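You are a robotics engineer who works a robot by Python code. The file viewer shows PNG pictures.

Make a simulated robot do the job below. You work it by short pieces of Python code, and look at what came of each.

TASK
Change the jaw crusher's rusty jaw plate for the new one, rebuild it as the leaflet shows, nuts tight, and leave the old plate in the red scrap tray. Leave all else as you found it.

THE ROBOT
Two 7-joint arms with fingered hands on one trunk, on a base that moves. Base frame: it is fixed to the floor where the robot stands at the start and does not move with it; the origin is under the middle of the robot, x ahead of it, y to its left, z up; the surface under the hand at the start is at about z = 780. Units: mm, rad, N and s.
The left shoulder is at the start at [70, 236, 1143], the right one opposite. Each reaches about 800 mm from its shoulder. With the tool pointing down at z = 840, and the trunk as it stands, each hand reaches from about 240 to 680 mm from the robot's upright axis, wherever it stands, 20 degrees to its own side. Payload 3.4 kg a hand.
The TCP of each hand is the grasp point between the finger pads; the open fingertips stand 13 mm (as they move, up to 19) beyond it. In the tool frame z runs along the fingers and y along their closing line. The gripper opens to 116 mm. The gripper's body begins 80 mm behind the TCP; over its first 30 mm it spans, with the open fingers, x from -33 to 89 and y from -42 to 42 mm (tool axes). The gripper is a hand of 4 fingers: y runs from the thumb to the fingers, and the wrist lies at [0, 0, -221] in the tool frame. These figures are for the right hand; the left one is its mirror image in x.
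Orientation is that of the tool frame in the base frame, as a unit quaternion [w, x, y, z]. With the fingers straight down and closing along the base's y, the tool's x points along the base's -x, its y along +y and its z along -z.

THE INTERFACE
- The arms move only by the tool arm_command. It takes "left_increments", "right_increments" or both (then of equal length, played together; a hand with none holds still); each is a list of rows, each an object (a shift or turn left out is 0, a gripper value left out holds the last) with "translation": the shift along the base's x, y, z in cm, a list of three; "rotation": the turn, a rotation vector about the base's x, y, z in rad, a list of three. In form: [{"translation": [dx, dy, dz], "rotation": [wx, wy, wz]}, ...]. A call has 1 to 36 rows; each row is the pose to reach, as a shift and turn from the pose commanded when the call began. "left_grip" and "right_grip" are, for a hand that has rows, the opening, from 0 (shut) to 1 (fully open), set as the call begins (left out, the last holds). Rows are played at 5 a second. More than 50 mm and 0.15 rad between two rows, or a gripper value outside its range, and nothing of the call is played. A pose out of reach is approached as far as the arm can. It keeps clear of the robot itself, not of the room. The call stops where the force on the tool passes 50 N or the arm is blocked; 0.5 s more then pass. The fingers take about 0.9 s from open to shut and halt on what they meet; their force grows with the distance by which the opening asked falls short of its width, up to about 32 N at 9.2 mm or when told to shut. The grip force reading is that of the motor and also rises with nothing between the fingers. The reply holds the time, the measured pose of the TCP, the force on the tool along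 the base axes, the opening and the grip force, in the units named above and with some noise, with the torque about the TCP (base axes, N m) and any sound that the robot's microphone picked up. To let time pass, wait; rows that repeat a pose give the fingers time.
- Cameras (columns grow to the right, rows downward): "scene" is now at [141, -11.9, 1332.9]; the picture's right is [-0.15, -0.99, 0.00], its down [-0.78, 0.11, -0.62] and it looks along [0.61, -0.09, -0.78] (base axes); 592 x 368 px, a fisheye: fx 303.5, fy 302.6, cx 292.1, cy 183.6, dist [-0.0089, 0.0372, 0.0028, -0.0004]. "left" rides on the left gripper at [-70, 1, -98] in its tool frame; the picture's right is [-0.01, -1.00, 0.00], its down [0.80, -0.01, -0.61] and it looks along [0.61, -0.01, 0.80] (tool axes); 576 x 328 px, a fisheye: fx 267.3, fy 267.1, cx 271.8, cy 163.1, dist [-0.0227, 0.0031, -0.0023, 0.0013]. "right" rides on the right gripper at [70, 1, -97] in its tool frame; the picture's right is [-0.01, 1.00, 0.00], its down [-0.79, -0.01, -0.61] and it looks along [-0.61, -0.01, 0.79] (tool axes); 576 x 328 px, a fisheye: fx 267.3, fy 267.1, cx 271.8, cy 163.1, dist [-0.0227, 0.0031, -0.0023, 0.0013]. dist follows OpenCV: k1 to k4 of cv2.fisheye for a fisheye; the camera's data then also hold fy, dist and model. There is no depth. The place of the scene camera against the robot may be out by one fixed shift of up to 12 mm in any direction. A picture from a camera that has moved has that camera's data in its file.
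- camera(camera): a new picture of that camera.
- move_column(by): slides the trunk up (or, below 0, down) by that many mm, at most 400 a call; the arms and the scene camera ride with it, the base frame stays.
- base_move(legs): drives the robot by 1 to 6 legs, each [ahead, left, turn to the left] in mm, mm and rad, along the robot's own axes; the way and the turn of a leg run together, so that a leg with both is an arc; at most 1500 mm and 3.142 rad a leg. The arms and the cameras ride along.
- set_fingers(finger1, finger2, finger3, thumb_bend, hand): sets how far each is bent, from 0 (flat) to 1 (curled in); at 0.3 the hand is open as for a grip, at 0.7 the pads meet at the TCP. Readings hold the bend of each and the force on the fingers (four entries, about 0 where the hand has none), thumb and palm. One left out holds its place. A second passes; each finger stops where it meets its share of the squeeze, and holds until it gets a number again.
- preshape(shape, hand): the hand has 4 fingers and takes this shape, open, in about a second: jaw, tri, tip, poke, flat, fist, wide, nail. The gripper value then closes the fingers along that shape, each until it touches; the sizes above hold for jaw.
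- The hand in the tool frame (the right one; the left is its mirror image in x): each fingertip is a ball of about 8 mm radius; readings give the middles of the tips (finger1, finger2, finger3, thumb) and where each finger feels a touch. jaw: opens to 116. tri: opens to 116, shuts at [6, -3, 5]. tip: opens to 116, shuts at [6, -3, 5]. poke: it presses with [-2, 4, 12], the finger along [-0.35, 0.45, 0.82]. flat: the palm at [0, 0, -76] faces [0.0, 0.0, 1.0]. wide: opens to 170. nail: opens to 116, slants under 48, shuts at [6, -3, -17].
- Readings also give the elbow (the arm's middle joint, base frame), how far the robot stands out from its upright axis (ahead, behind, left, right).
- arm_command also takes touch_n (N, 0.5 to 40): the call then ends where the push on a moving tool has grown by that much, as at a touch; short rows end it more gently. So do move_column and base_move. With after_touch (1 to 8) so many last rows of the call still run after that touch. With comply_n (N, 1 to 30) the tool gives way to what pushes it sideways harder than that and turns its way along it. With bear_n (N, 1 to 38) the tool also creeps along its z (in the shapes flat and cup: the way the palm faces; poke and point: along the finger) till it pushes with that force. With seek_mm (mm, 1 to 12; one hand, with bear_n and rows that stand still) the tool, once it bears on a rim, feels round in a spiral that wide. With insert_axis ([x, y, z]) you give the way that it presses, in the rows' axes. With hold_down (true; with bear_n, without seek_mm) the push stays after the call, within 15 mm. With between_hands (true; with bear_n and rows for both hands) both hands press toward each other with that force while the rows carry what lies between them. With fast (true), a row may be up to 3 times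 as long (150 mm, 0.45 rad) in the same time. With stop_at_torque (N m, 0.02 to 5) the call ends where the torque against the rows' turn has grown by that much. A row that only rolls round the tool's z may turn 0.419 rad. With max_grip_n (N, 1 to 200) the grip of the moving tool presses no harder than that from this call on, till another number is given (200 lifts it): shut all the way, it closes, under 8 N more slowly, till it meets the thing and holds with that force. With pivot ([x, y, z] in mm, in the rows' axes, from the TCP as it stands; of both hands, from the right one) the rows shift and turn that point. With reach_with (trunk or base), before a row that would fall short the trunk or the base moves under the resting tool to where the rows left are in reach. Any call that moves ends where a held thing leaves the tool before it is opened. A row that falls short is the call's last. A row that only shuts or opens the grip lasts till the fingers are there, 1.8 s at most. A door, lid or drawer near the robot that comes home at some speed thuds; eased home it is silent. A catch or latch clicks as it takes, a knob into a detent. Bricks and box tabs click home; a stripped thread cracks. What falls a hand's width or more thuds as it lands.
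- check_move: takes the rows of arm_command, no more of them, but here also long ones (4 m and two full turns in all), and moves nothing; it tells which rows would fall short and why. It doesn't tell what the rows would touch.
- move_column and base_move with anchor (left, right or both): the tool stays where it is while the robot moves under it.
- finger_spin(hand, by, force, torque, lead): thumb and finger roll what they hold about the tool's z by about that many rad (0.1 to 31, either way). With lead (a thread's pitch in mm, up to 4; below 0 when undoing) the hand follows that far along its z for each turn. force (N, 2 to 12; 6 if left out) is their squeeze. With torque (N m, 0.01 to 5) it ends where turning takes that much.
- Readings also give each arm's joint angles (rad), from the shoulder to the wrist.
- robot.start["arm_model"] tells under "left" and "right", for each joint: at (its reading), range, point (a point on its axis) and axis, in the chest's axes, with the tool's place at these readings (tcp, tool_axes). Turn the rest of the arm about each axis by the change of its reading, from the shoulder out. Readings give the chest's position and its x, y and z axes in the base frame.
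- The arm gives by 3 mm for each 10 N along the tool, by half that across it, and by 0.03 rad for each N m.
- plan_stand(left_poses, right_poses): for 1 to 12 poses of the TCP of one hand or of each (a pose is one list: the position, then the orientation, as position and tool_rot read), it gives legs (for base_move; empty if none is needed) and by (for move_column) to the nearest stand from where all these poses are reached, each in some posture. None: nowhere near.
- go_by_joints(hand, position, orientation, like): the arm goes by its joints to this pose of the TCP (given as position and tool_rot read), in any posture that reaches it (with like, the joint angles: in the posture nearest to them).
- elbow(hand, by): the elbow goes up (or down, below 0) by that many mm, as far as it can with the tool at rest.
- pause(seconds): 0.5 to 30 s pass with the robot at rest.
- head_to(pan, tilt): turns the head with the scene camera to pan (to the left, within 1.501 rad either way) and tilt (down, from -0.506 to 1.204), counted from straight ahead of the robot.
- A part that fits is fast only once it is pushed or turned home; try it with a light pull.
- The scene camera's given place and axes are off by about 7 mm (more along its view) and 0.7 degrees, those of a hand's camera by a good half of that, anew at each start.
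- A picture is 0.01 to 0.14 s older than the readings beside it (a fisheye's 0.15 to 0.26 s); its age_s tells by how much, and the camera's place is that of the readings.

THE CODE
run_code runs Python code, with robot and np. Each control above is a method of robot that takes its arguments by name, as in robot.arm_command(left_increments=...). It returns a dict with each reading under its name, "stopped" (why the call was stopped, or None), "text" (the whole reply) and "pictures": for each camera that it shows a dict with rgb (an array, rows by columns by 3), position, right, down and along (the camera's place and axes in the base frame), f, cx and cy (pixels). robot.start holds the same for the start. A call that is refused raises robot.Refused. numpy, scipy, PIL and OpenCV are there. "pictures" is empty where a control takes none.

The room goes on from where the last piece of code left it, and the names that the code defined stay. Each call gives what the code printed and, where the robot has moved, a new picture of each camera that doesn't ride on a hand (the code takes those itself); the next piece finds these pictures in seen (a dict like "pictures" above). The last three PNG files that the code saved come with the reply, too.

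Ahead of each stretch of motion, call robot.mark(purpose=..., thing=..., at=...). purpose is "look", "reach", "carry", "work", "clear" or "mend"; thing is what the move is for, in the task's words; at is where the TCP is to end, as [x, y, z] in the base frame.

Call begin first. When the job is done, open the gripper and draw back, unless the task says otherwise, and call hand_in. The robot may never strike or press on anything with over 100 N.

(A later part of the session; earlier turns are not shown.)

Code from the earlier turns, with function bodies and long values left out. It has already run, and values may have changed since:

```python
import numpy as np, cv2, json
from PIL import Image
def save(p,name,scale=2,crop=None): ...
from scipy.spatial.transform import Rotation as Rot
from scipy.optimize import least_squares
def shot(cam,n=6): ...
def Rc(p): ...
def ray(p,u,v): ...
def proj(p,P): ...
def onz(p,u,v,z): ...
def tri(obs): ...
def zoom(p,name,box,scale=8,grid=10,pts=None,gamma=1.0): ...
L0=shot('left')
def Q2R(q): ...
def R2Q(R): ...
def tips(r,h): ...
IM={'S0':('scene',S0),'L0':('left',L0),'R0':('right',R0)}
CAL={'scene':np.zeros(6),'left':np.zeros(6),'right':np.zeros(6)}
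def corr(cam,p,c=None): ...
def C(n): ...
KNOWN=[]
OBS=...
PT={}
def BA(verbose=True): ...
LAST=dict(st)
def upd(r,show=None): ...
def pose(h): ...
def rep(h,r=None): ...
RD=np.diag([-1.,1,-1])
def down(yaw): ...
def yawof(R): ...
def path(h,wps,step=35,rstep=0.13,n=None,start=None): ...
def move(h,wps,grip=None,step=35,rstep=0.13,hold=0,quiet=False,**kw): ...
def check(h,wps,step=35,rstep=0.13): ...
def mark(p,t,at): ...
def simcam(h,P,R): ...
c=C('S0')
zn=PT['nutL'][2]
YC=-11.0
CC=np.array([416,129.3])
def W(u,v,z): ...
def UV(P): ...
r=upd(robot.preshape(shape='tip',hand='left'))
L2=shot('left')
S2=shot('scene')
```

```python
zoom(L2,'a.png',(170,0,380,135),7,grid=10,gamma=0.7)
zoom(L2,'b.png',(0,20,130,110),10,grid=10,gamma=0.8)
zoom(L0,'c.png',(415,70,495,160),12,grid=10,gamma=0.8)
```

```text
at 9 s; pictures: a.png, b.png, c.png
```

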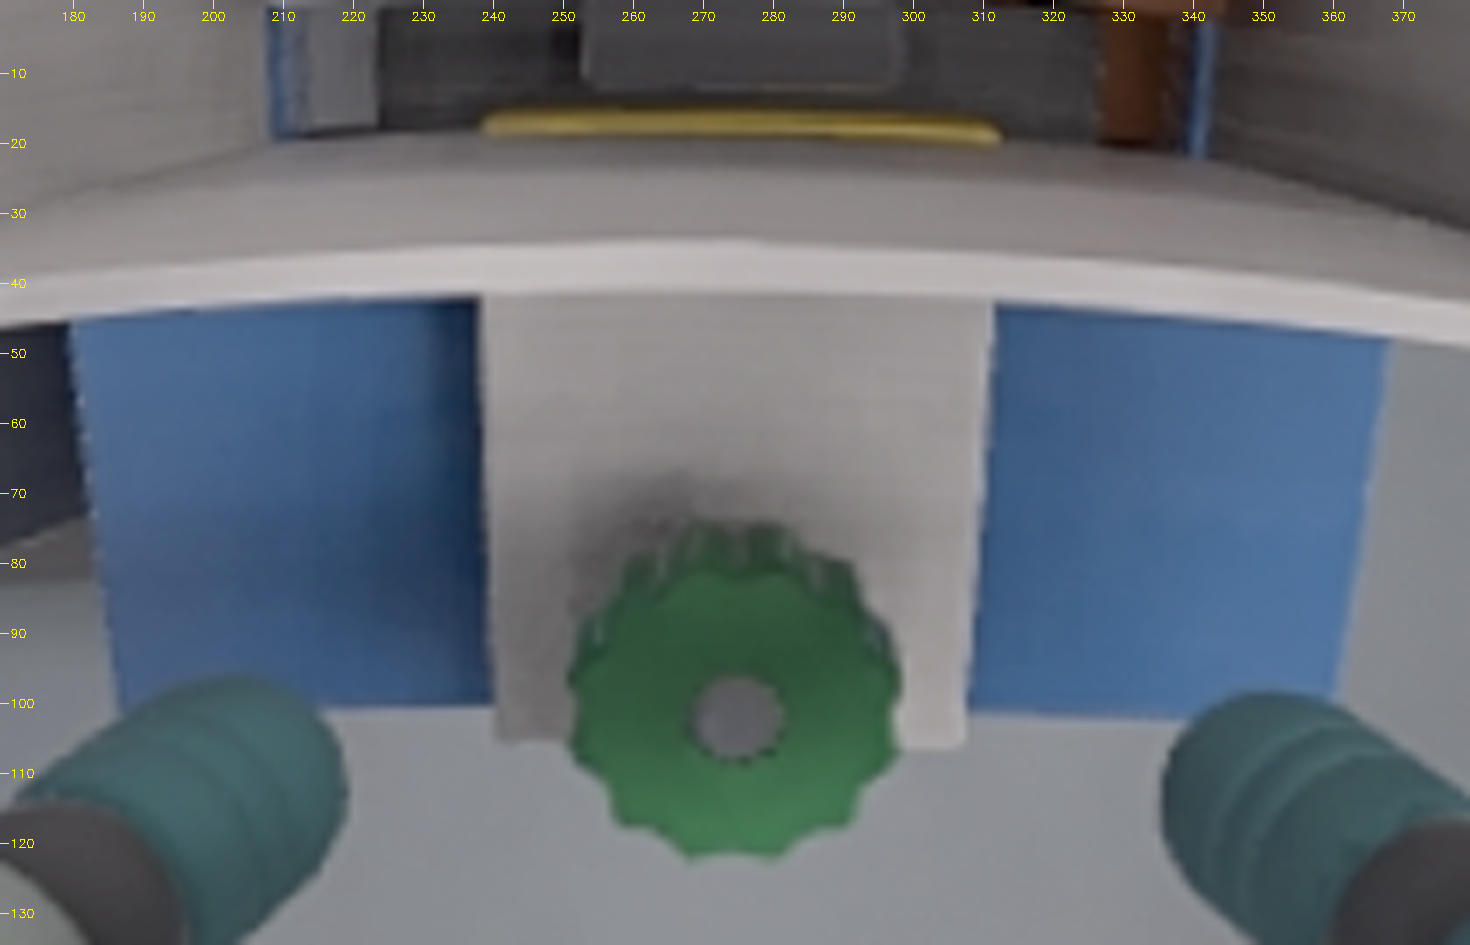

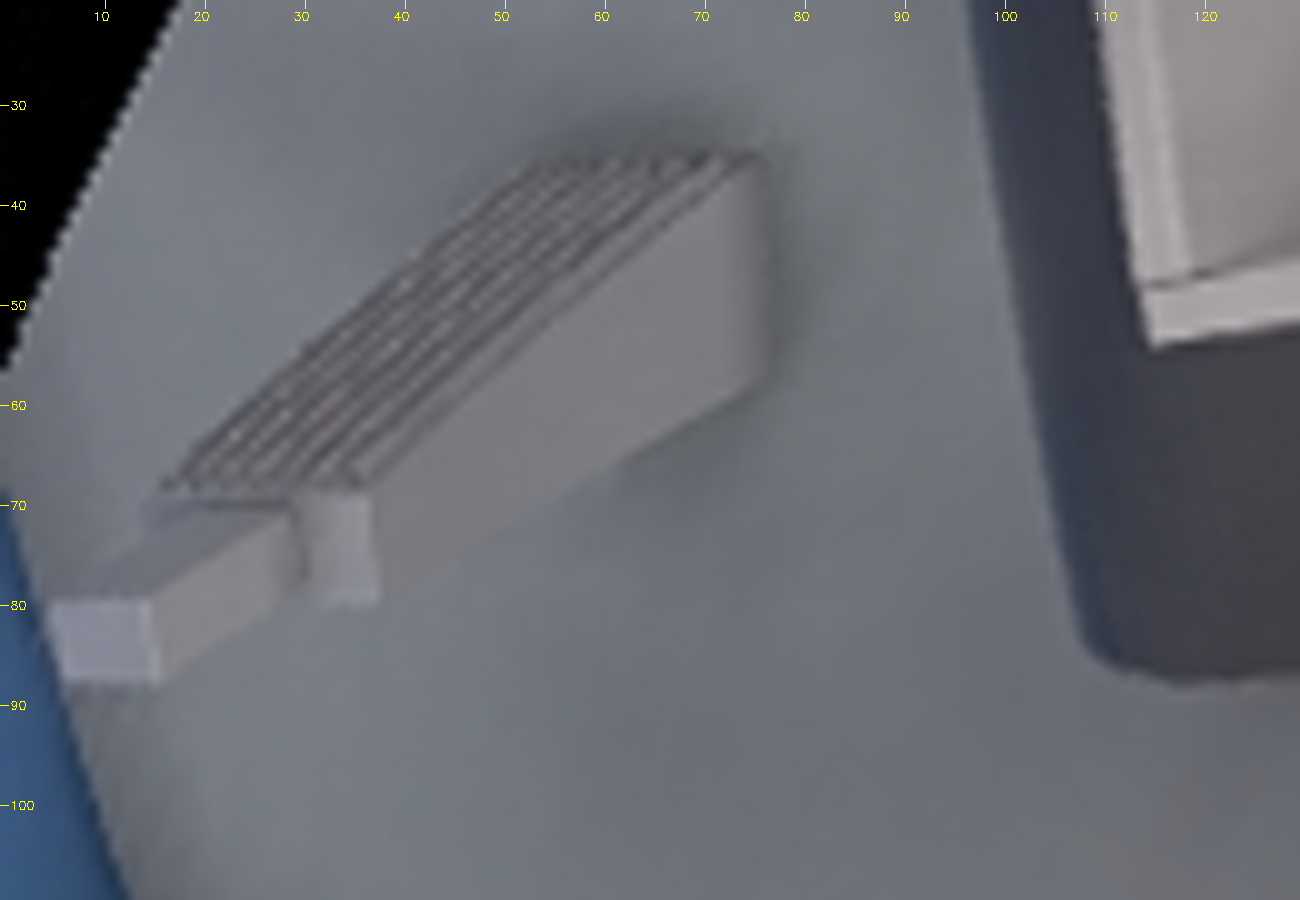

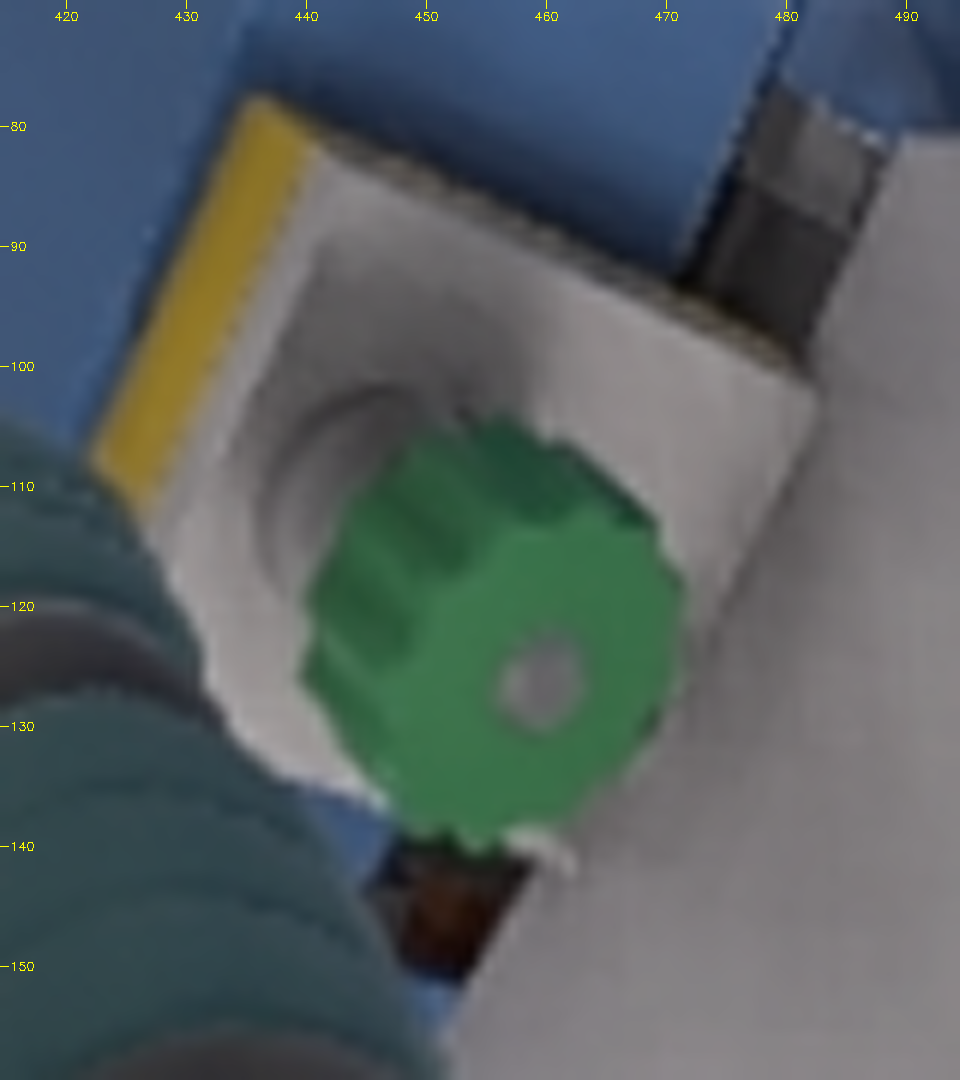

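```python
OBS['nutL']+=[('L2',274.8,102.3),('S2',146.7,197.7)]
OBS['hopNL']+=[('L2',435.5,58.5),('S2',148.7,229)]
OBS['hopFL']+=[('L2',114.7,54),('S2',177.8,148.5)]
OBS['tabFL']+=[('L2',6,87.5)];OBS['tabNL']+=[('L2',15.7,87.7)];OBS['tabNR']+=[('L2',14.7,79.5)]
OBS['flFL']=[('L0',441,82),('L2',240.3,105.3)]
OBS['flNL']=[('L2',307.5,106.3),('S0',142,220)]
OBS['shNL']=[('L2',37.5,79.7),('L1',513.7,173.5)]
OBS['footNL']=[('L2',76,58),('L1',483.5,214.5)]
OBS['nutLc']=[('L0',457.5,125.3),('L2',274.4,101.3)]
for P,uv in zip(tips(LAST,'left'),[(202.5,112.3),(211.5,174.5),(338.5,176),(351.5,114.3)]): KNOWN.append(('L2',P,uv,2.0))
BA()
c=C('L2');zt=PT['nutLc'][2]
pts=np.array([onz(c,u,v,zt) for u,v in [(250.7,97),(250.7,106.5),(257.5,117.5),(268.5,122.3),(280,122),(290.7,117.3),(298,106.5),(298.3,97.5),(280.5,81.3),(269,81.3)]])
def circ(pts):
    s=least_squares(lambda x:np.hypot(pts[:,0]-x[0],pts[:,1]-x[1])-x[2],[*pts[:,:2].mean(0),10]);return s.x
print(circ(pts),zt)
c=C('L0');print(circ(np.array([onz(c,u,v,932) for u,v in [(449,102),(444,102.3),(439,106.5),(436,112.5),(437,118.5)]])))
```

```text
scene [-17.6  -0.5  -0.1] [-0.4 -0.6 -0.6]
left [-2.3  0.9 -4.7] [-0.4  0.2  0.1]
right [-3.5  2.4  1.2] [-0.1  0.1  0.2]
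[]
nutL [429.9 202.5 962.3]
hopNL [ 348.4  171.8 1000.2]
hopNR [ 338.3  115.9 1000.2]
hopFL [ 494.3  144.1 1000.1]
hopFR [ 483.5   87.2 1001.1]
blueNL [365.9 232.3 919.3]
blueFL [501.7 206.9 918.1]
baseNL [355.2 263.9 786.3]
leafTR [ 836.2  294.1 1046.1]
leafBR [688.2 319.1 786.4]
flFR [423.5  37.1 932.5]
tabFL [747.9 120.7 899.7]
tabNL [726.2 128.9 899. ]
tabNR [723.8 118.8 898.5]
leafTL [ 901.7  712.6 1044.6]
g36 [ 823.4  306.7 1017.5]
g2356 [801.6 445.4 941.5]
faTL [743.5 415.7 852.7]
faBL [711.3 420.3 791. ]
flFL [456.6 213.5 932.2]
flNL [408.8 221.  936.3]
shNL [713.9 136.6 868.8]
footNL [714.4 138.  779.9]
nutLc [429.9 202.9 959.7]
[430.3 204.1  14.6] 959.7121781663539
[428.5 198.6  10.6]
at 9 s; pictures: none, as the robot has not moved
```

```python
mark('reach','left nut',[430.1,203,958])
move('left',[(np.array([430.1,203.2,985]),down(-101)),(np.array([430.1,203,958]),None)],grip=0.33,step=20,touch_n=6)
print(LAST['left_fingertips'])
L3=shot('left',4);IM['L3']=('left',L3)
zoom(L3,'a.png',(150,40,400,240),5,grid=20,pts=np.r_[proj(C('L3'),tips(LAST,'left')),[proj(C('L3'),PT['nutL'])]])
```

```text
left t 11.3 stop None pos [429.8 203.2 958.9] yaw -101.2 z [0.003, -0.0, -1.0] F [0.1, 1.3, 0.3] T [-0.01, 0.0, 0.01] gap 37.5 gf 0.0 [0.0, 0.1, 0.0, 0.0, 0.1, 0.0] q [1.419, 0.955, -1.271, 2.005, 1.559, -1.765, 0.84]
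   > left joints allow a turn about the tool's z of: [3.84, -2.094]
[[-18.8, 26.8, 5.0], [18.4, 26.0, 5.6], [18.8, -26.9, 4.8], [-19.3, -26.9, 4.8]]
at 11 s; pictures: scene, a.png
```

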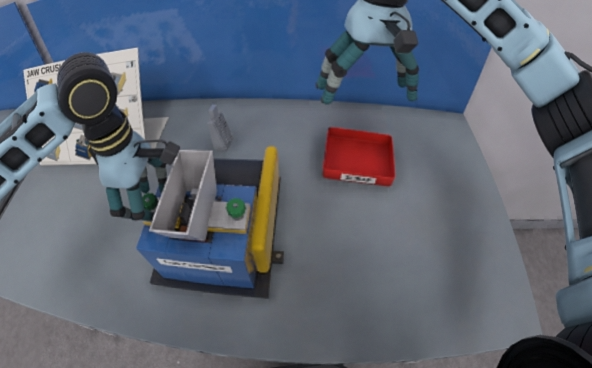

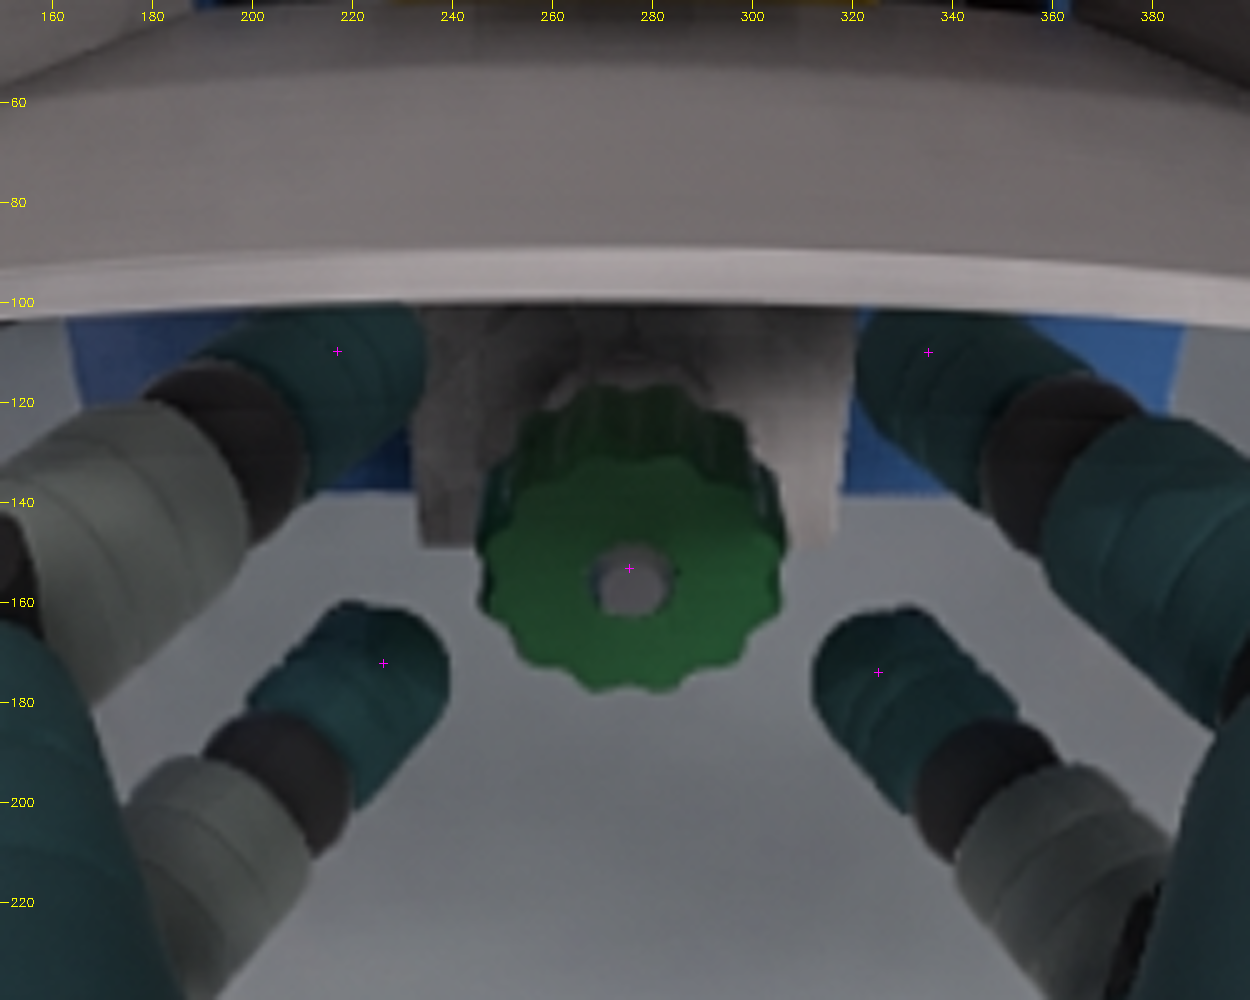

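```python
def grip(h,g,n=1,**kw):
    r=upd(robot.arm_command(**{h+'_increments':[{}]*n if False else [{'translation':[0,0,0]}]*n,h+'_grip':float(g)},**kw)); rep(h,r); print('   tips',r[h+'_fingertips']); return r
OBS['nutL']+=[('L3',275.7,156)];OBS['nutLc']+=[('L3',276,154.3)];OBS['flFL']+=[('L3',233.3,148.7)];OBS['flNL']+=[('L3',316.3,148.5)]
BA(False);print(PT['nutL'],PT['nutLc'],PT['flFL'],PT['flNL'],CAL['left'])
mark('work','left nut',[430,203,958])
r=grip('left',0,max_grip_n=12);print(r['text'])
L4=shot('left',3)
zoom(L4,'a.png',(150,40,400,240),5,grid=20,pts=proj(corr('left',L4),tips(LAST,'left')))
```

```text
[429.8 202.7 962.6] [429.8 203.3 960.3] [456.6 214.  933.1] [409.  221.6 935.6] [-2.2  0.2 -4.6 -0.   0.   0. ]
left t 13.1 stop None pos [429.1 203.4 957.9] yaw -101.3 z [0.003, -0.0, -1.0] F [0.7, -1.1, 0.2] T [-0.01, -0.01, 0.01] gap 0.2 gf 9.8 [6.3, 6.1, 6.0, 0.0, 6.2, 0.0] q [1.417, 0.956, -1.271, 2.005, 1.557, -1.763, 0.838]
   > left joints allow a turn about the tool's z of: [3.84, -2.094]
   tips [[-18.8, 6.5, 5.6], [18.8, 5.7, 4.2], [18.9, -6.6, 4.6], [-19.0, -5.2, 3.9]]
time: 13.1
left_position: [429.1, 203.4, 957.9]
left_tool_rot: [0.001, 0.773, 0.634, 0.001]
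left_contact_force: [0.7, -1.1, 0.2]
left_mean force: [0.2, -0.25, 0.16]
left_ft_torque: [-0.01, -0.01, 0.01]
left_finger_gap: 0.2
left_finger_force: 9.8
left_shape: tip
left_bend: [0.7, 0.71, 0.71, 0.7]
left_finger forces: [6.3, 6.1, 6.0, 0.0, 6.2, 0.0]
left_fingertips: [[-18.8, 6.5, 5.6], [18.8, 5.7, 4.2], [18.9, -6.6, 4.6], [-19.0, -5.2, 3.9]]
left_touch: [[-13.2, 5.0, 4.6], [12.8, 4.0, 3.7], [12.9, -3.6, 3.7], [-14.1, -2.3, 3.5]]
left_joint angles: [1.417, 0.956, -1.271, 2.005, 1.557, -1.763, 0.838]
left_elbow: [248.1, 445.7, 1122.3]
right_position: [499.5, -152.2, 1088.8]
right_tool_rot: [-0.001, 0.0, 1.0, -0.002]
right_contact_force: [0.3, 0.7, 0.2]
right_mean force: [-0.04, -0.08, -0.11]
right_ft_torque: [-0.02, -0.02, -0.01]
right_finger_gap: 115.8
right_finger_force: 0.1
right_shape: jaw
right_bend: [0.3, 0.3, 0.3, 0.3]
right_finger forces: [0.0, 0.0, 0.0, 0.1, 0.0, 0.1]
right_fingertips: [[19.4, 64.9, 4.4], [-18.2, 66.2, 5.0], [-18.8, -65.8, 5.3], [19.0, -66.5, 5.9]]
right_joint angles: [1.682, 0.56, -1.192, 1.478, -1.511, 2.014, 2.52]
right_elbow: [313.7, -354.5, 1182.3]
left joints allow a turn about the tool's z of: [3.84, -2.094]
trunk travel left (down, up): [-646.0, 294.0]
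robot x, y, heading: [-1.4, -1.1, -0.002]
stands out: [549.0, 263.0, 513.0, 433.0]
chest position: [4.1, 0.0, 1142.6]
chest axes: [[1.0, 0.0, -0.0031], [0.0, 1.0, -0.0003], [0.0031, 0.0003, 1.0]]
head pan, tilt: [-0.147, 0.899]
at 13 s; pictures: scene, a.png
```

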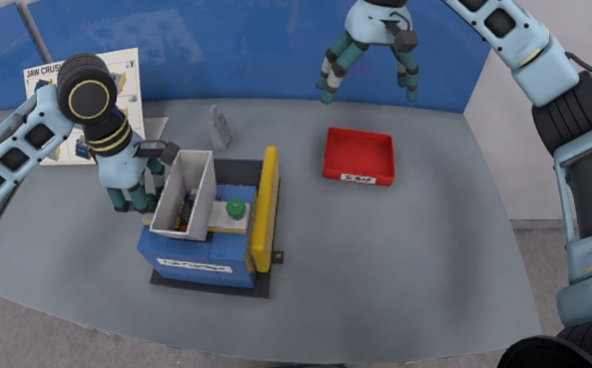

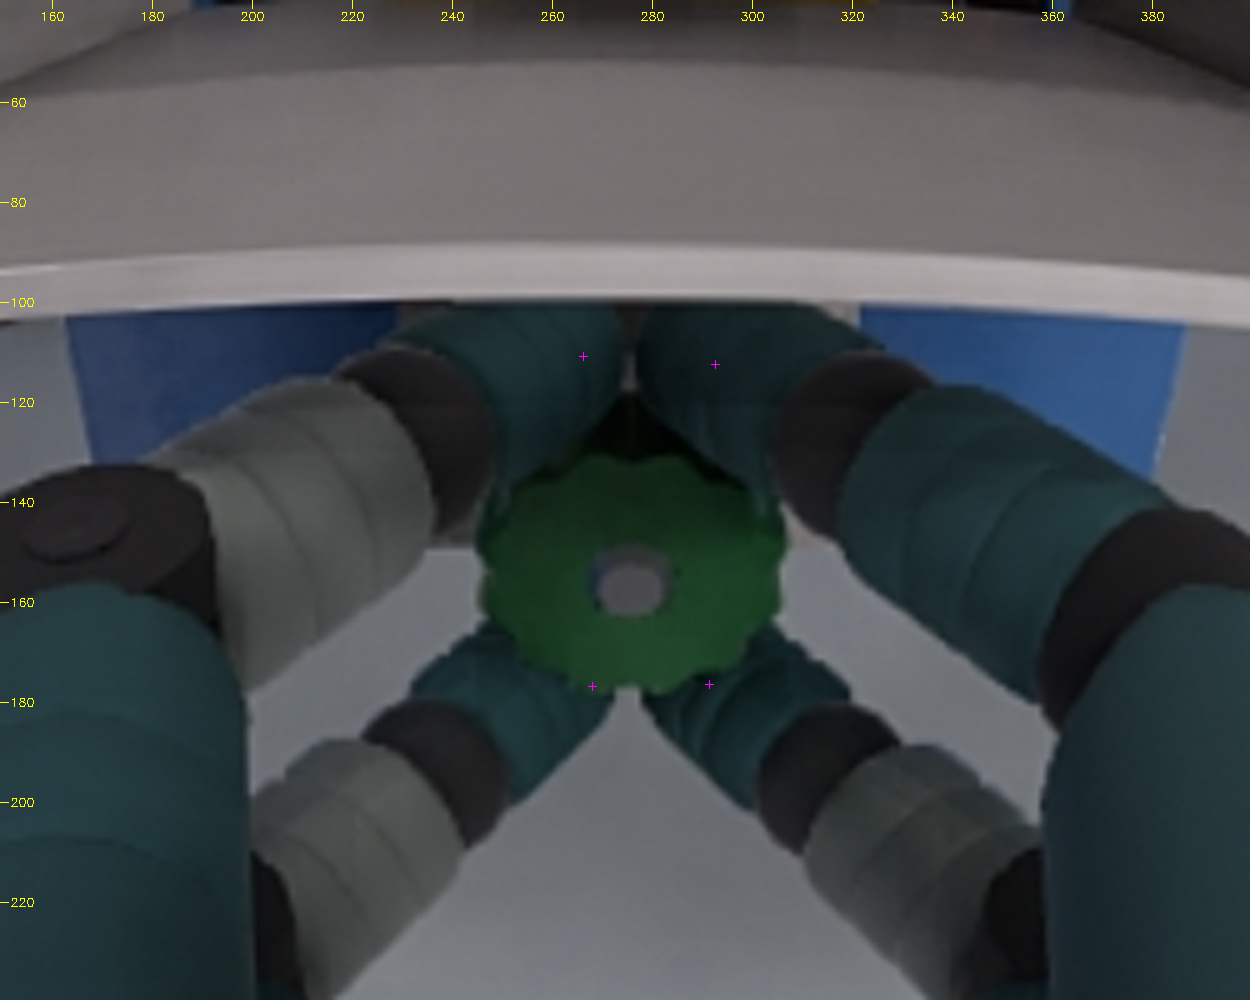

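```python
def toolpt(h,p,u,v,x,P=None,R=None):
    if P is None: P,R=pose(h)
    o=R.T@(p['position']-P); d=R.T@ray(p,u,v); return o+d*(x-o[0])/d[0]
c=corr('left',L4)
zoom(L4,'a.png',(0,0,576,328),2.5,grid=20)
for nm,u,v,x in [('pip',165,149,-30),('dip',232,130,-19),('pip2',385,165,-19),('dip2',320,130,-19)]:
    print(nm,toolpt('left',c,u,v,x))
S4=shot('scene',4)
zoom(S4,'b.png',(80,130,220,250),8,grid=10)
```

```text
pip [-30.   35.8 -40.2]
dip [-19.   19.7 -11.6]
pip2 [-19.  -35.4 -33.4]
dip2 [-19.  -15.2 -11.1]
at 13 s; pictures: a.png, b.png
```

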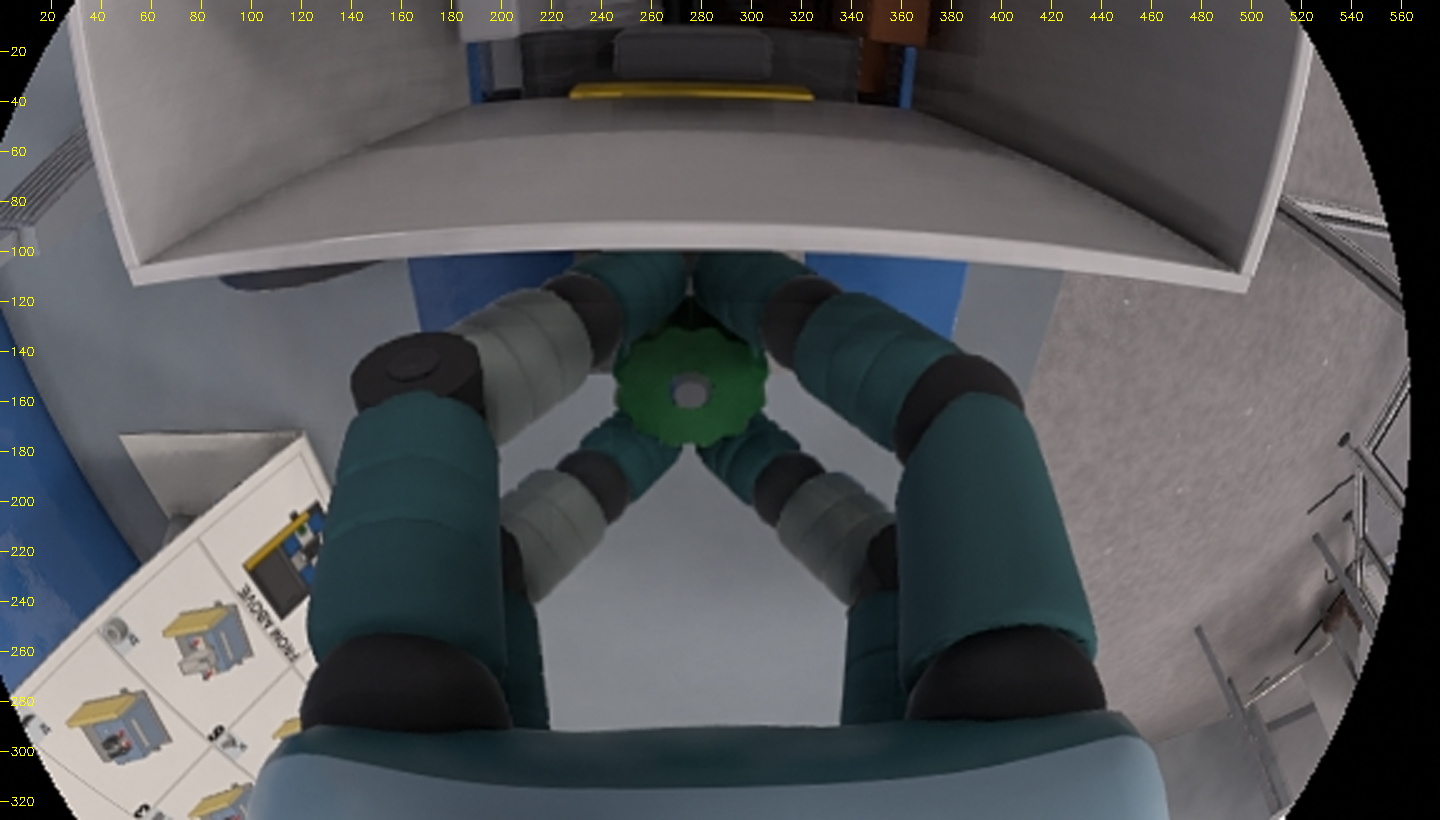

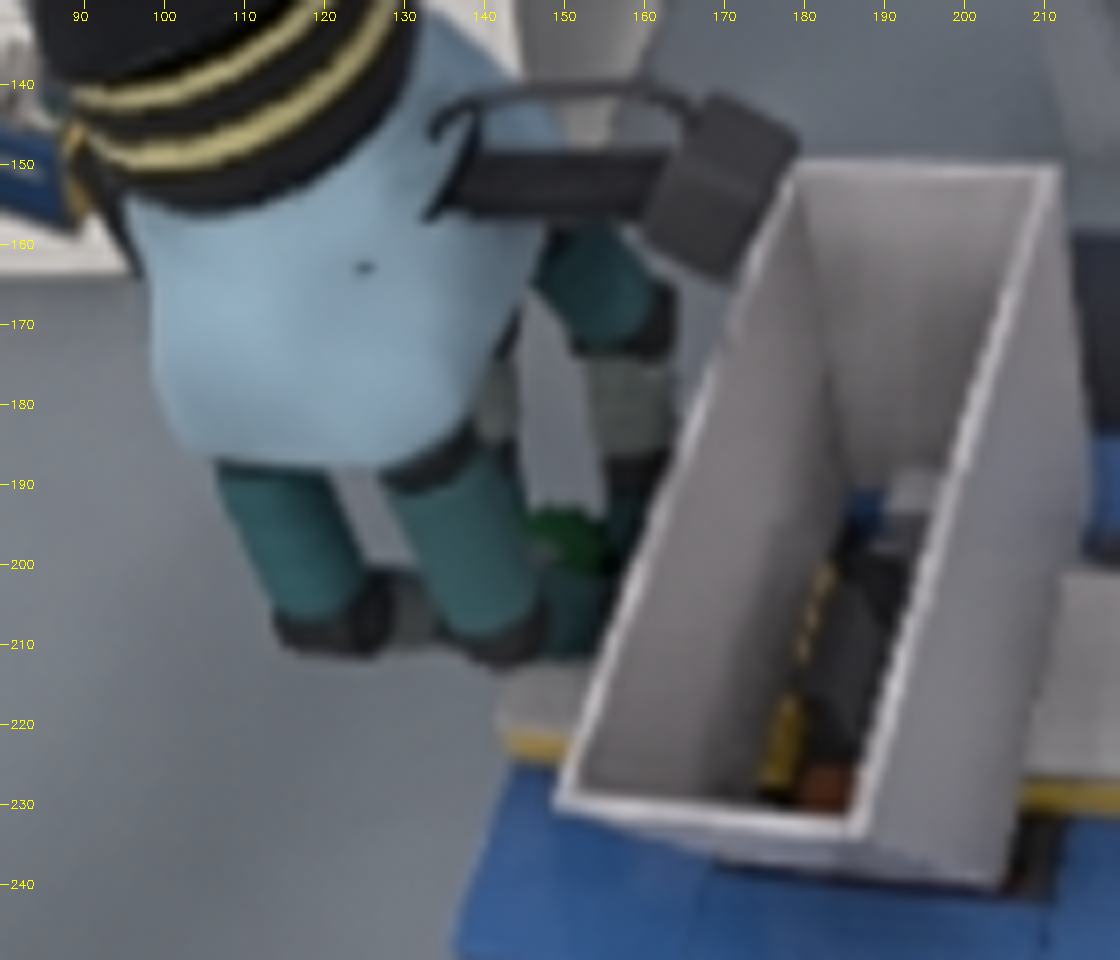

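```python
mark('work','left nut',[430,203,958])
r=upd(robot.finger_spin(hand='left',by=-0.4,force=10));rep('left',r);print(r['left_fingertips'])
L5=shot('left',3)
zoom(L5,'a.png',(150,40,400,240),5,grid=20,gamma=0.7)
```

```text
left t 18.2 stop None pos [429.4 203.5 958.2] yaw -78.2 z [0.007, 0.002, -1.0] F [-1.4, -0.3, 0.6] T [-0.01, -0.01, -0.04] gap 0.2 gf 6.9 [9.3, 7.4, 8.8, 0.0, 8.1, 0.1] q [1.337, 0.935, -1.164, 2.004, 1.527, -1.822, 1.237]
   > fingers rolled: -0.401
   > strokes: 1
[[-18.1, 6.0, 5.0], [18.6, 4.7, 4.5], [19.5, -5.4, 3.4], [-20.6, -4.6, 4.2]]
at 18 s; pictures: scene, a.png
```

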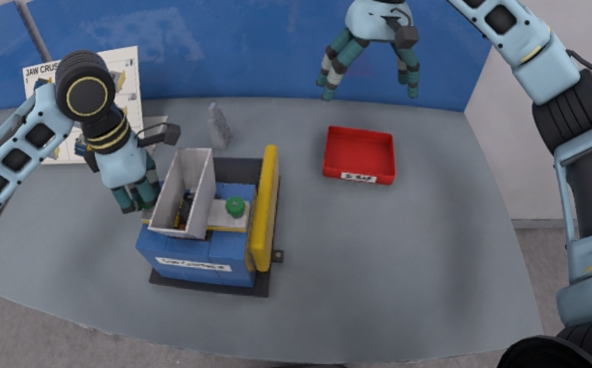

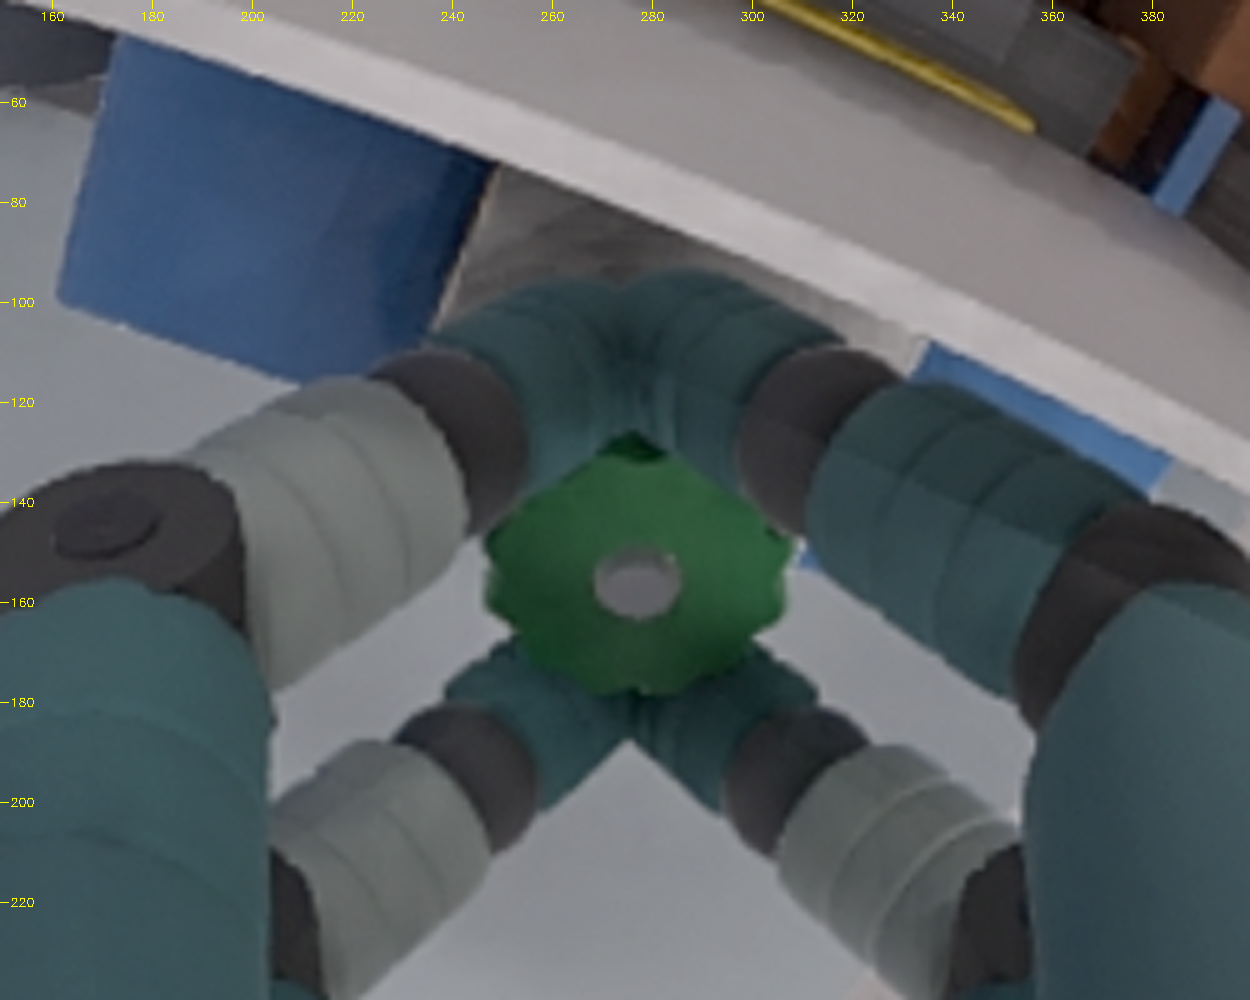

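```python
def rect(p,cen,z,half=25,res=12,gamma=0.7,grid=10,frame='c'):
    hu,hv=(half,half) if np.isscalar(half) else half
    us=cen[0]+hu-(np.arange(int(2*hu*res))+.5)/res; vs=cen[1]+hv-(np.arange(int(2*hv*res))+.5)/res
    U,V=np.meshgrid(us,vs,indexing='ij')
    if frame=='c':
        a=np.radians(YC); X=CC[0]+U*np.cos(a)-V*np.sin(a); Y=CC[1]+U*np.sin(a)+V*np.cos(a)
    else: X,Y=U,V
    m=proj(p,np.stack([X,Y,np.full_like(X,z)],-1)).astype(np.float32)
    im=cv2.remap(p['rgb'],m[...,0],m[...,1],cv2.INTER_CUBIC)
    im=(255*(im/255.)**gamma).astype(np.uint8).copy()
    if grid:
        for u in range(int(np.ceil((cen[0]-hu)/grid))*grid,int(cen[0]+hu)+1,grid):
            y=int((cen[0]+hu-u)*res); cv2.putText(im,str(u),(2,y+4),0,0.4,(255,255,0),1)
            for v in range(int(np.ceil((cen[1]-hv)/grid))*grid,int(cen[1]+hv)+1,grid):
                x=int((cen[1]+hv-v)*res); cv2.drawMarker(im,(x,y),(255,255,0),cv2.MARKER_CROSS,5,1)
        for v in range(int(np.ceil((cen[1]-hv)/grid))*grid,int(cen[1]+hv)+1,grid):
            cv2.putText(im,str(v),(int((cen[1]+hv-v)*res)-10,12),0,0.4,(255,255,0),1)
    return im
def out(name,*ims): Image.fromarray(np.hstack(ims)).save(name)
out('a.png',*[rect(corr('left',p),(0,75),960.3,22) for p in (L3,L4,L5)])
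```

```text
at 18 s; pictures: a.png
```

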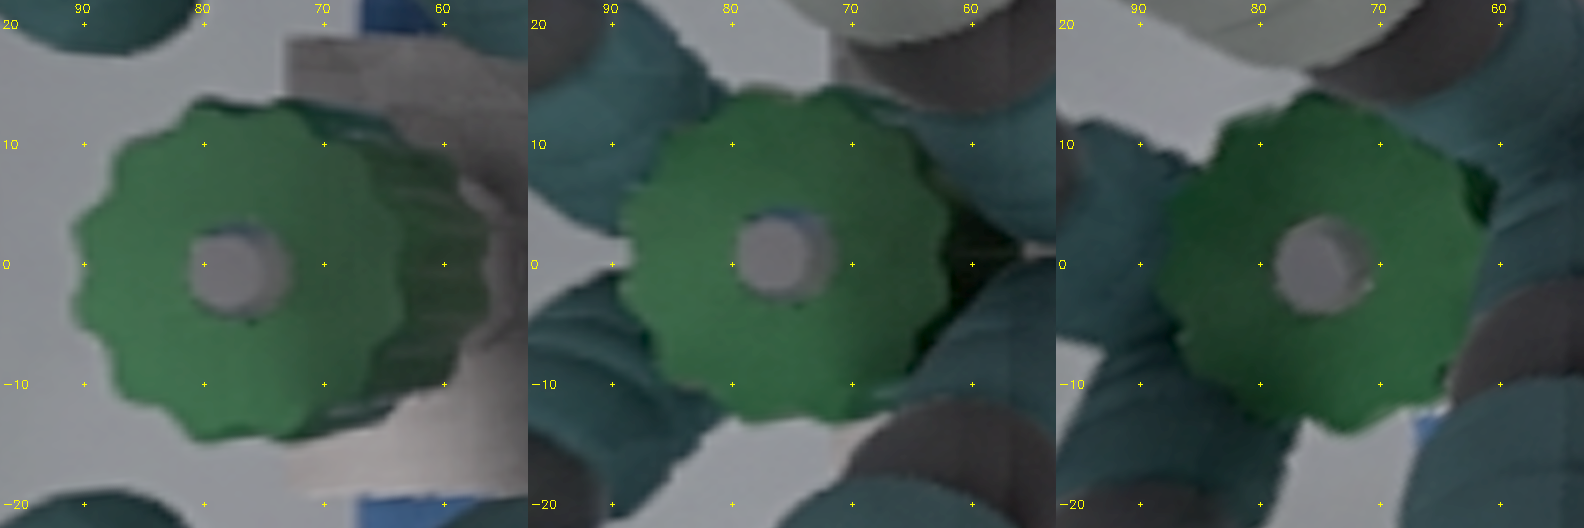

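```python
def turnrows(a,dz=0,n=None,first=True,dxy=(0,0)):
    n=n or int(np.ceil(abs(a)/0.36))
    rows=[{'translation':[0,0,0]}] if first else []
    return rows+[{'translation':[dxy[0]/10*(i+1)/n,dxy[1]/10*(i+1)/n,dz/10*(i+1)/n],'rotation':[0,0,a*(i+1)/n]} for i in range(n)]
def brief(h,tag=''):
    P,R=pose(h); r=LAST
    print(tag,'t',r['time'],r['stopped'],P,'yaw',round(yawof(R),1),'F',r[h+'_contact_force'],'T',r[h+'_ft_torque'],'gap',r[h+'_finger_gap'],r[h+'_finger forces'])
def cmd(h,rows,g=None,**kw):
    a={h+'_increments':rows}
    if g is not None: a[h+'_grip']=float(g)
    return upd(robot.arm_command(**a,**kw))
mark('work','left nut',[430,203,958])
A=np.radians(48)
for i in range(3):
    r=cmd('left',turnrows(-A),0.14);brief('left','back')
    if r['stopped']: break
    r=cmd('left',turnrows(A,0.3),0,max_grip_n=12);brief('left','turn')
    if r['stopped']: break
L6=shot('left',6)
out('a.png',*[rect(corr('left',p),(0,75),960.3,22) for p in (L5,L6)])
zoom(L6,'b.png',(150,40,400,240),5,grid=20,gamma=0.7)
```

```text
back t 20.3 None [430.4 201.6 959. ] yaw -126.0 F [0.7, 0.2, -0.4] T [-0.01, -0.03, 0.01] gap 18.2 [0.0, 0.1, 0.1, 0.0, 0.1, 0.1]
turn t 22.7 None [430.6 201.6 958.7] yaw -78.0 F [2.0, 1.5, -2.1] T [0.01, -0.03, -0.04] gap 0.0 [17.4, 12.3, 12.7, 0.0, 0.0, 0.0]
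back t 25.2 None [429.5 202.2 961. ] yaw -126.3 F [0.8, 0.9, 0.3] T [-0.01, -0.03, -0.01] gap 16.4 [0.4, 0.1, 0.0, 0.0, 0.1, 0.0]
turn t 27.2 None [430.7 203.4 958.4] yaw -78.2 F [0.6, -1.7, 0.0] T [0.03, -0.01, -0.05] gap 0.0 [11.3, 10.7, 11.5, 0.0, 11.1, 0.1]
back t 29.3 None [429.  202.9 959.2] yaw -126.4 F [-0.1, 0.6, -0.4] T [0.0, 0.01, 0.01] gap 16.7 [0.0, 0.0, 0.0, 0.1, 0.0, 0.0]
turn t 30.9 None [431.3 202.4 958.7] yaw -77.8 F [0.4, 1.0, 0.1] T [0.01, -0.03, -0.01] gap 0.0 [11.1, 9.6, 10.6, 0.1, 9.1, 0.1]
at 31 s; pictures: scene, a.png, b.png
```

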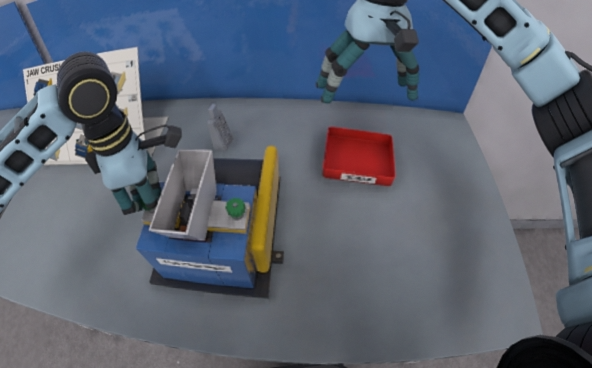

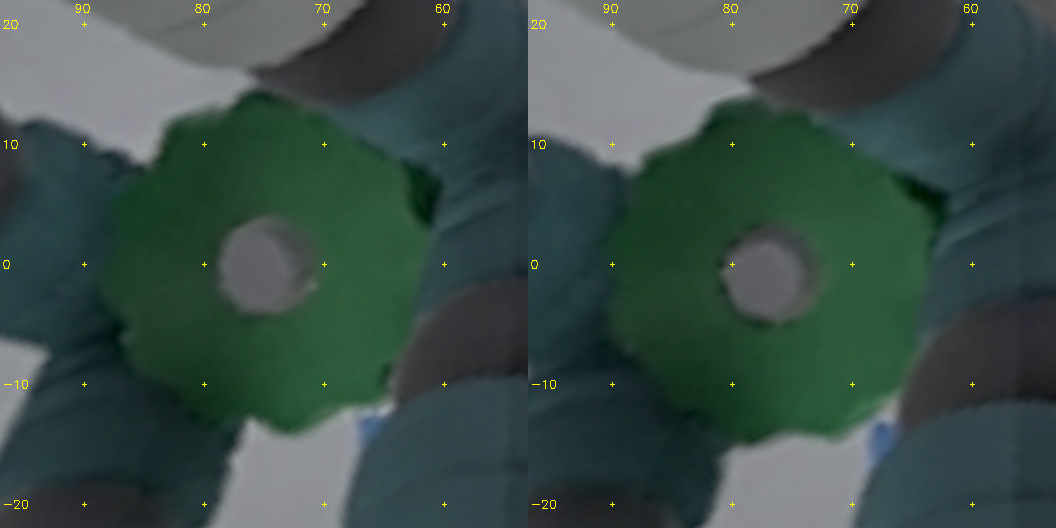

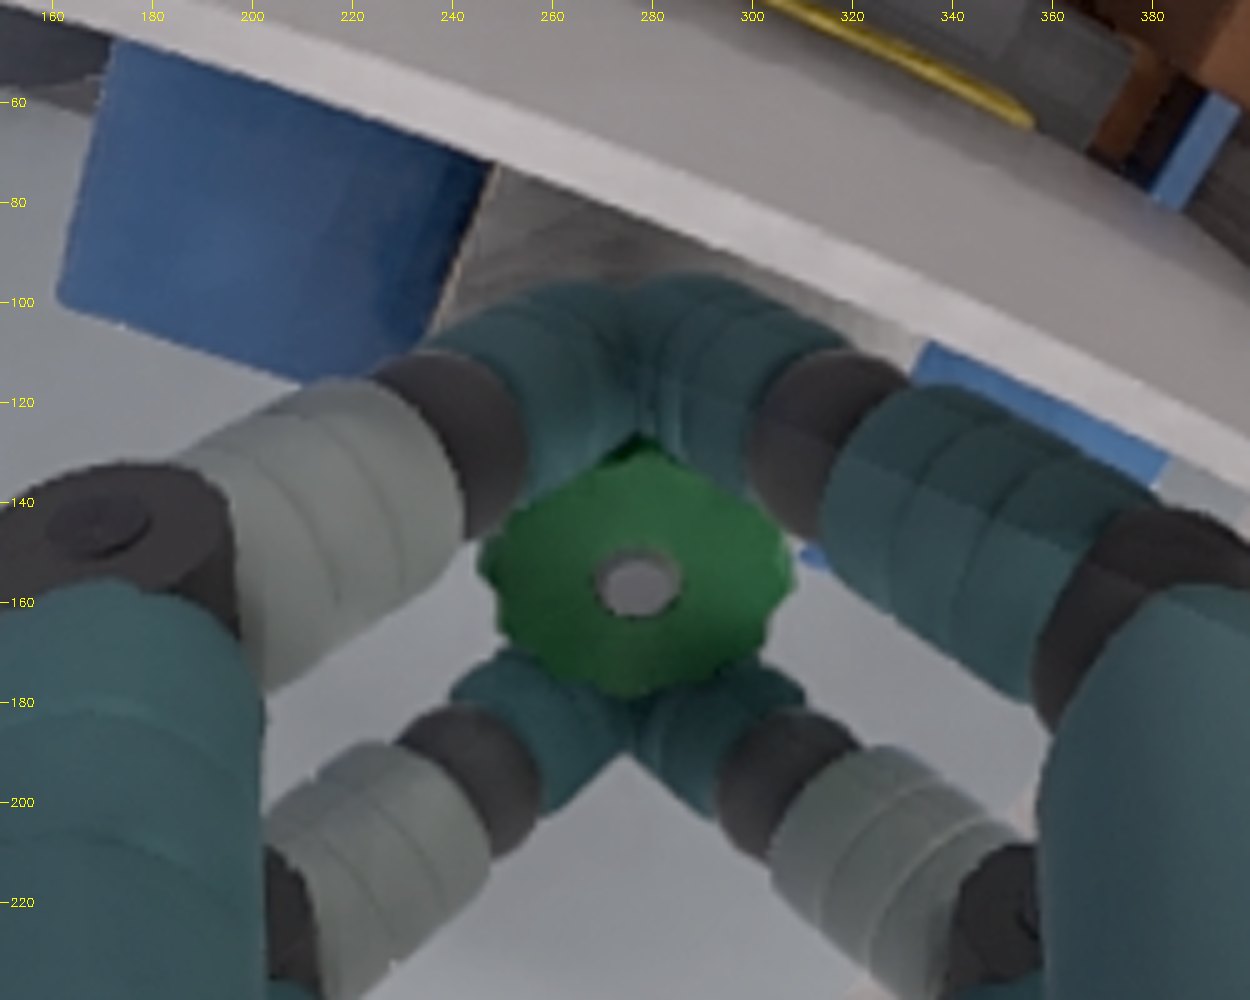

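```python
TURN={'left':18+3*48,'right':0}
mark('work','left nut',[430,203,960])
A=np.radians(52)
back=np.radians(50)
for i in range(7):
    r=cmd('left',turnrows(-(back if i==0 else A),(0.2 if i==0 else -1.3)),0.13)
    if r['stopped'] or max(r['left_finger forces'])>1.5: brief('left','back')
    if r['stopped']: break
    r=cmd('left',turnrows(A,1.5),0,max_grip_n=12);brief('left','turn');TURN['left']+=52
    if r['stopped']: break
L7=shot('left',6)
out('a.png',*[rect(corr('left',p),(0,75),960.3,22) for p in (L6,L7)])
zoom(L7,'b.png',(150,40,400,240),5,grid=20,gamma=0.7)
```

```text
turn t 34.6 None [431.  202.4 959.5] yaw -76.2 F [2.5, -1.0, -4.7] T [0.01, -0.01, -0.04] gap 0.2 [13.6, 10.8, 10.8, 0.1, 9.5, 0.0]
turn t 39.4 None [430.9 202.  959.8] yaw -76.0 F [1.6, -2.0, -5.0] T [0.01, -0.03, -0.02] gap 0.1 [13.8, 9.8, 10.6, 0.1, 7.9, 0.0]
turn t 44.1 None [430.7 202.2 960. ] yaw -76.3 F [1.4, 0.9, -6.2] T [0.04, 0.01, 0.01] gap 0.0 [14.1, 12.2, 12.3, 0.1, 9.4, 0.0]
turn t 48.6 None [430.6 203.1 961.5] yaw -76.2 F [-0.8, -1.4, -6.9] T [0.08, 0.02, -0.01] gap 0.0 [11.2, 10.4, 10.7, 0.1, 11.1, 0.0]
turn t 53.0 None [431.1 202.9 961. ] yaw -76.4 F [0.5, -2.0, -6.3] T [-0.01, 0.01, -0.04] gap 0.1 [13.4, 11.0, 11.4, 0.0, 11.3, 0.1]
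turn t 57.5 None [429.9 201.8 963.5] yaw -76.1 F [-0.4, -1.1, -5.9] T [0.01, 0.01, 0.0] gap 0.0 [11.9, 10.3, 11.4, 0.1, 10.5, 0.0]
turn t 61.6 None [429.8 202.  963.3] yaw -76.0 F [2.8, -1.1, -5.6] T [0.02, -0.04, -0.08] gap 0.0 [13.4, 10.5, 10.6, 0.0, 9.7, 0.0]
at 62 s; pictures: scene, a.png, b.png
```

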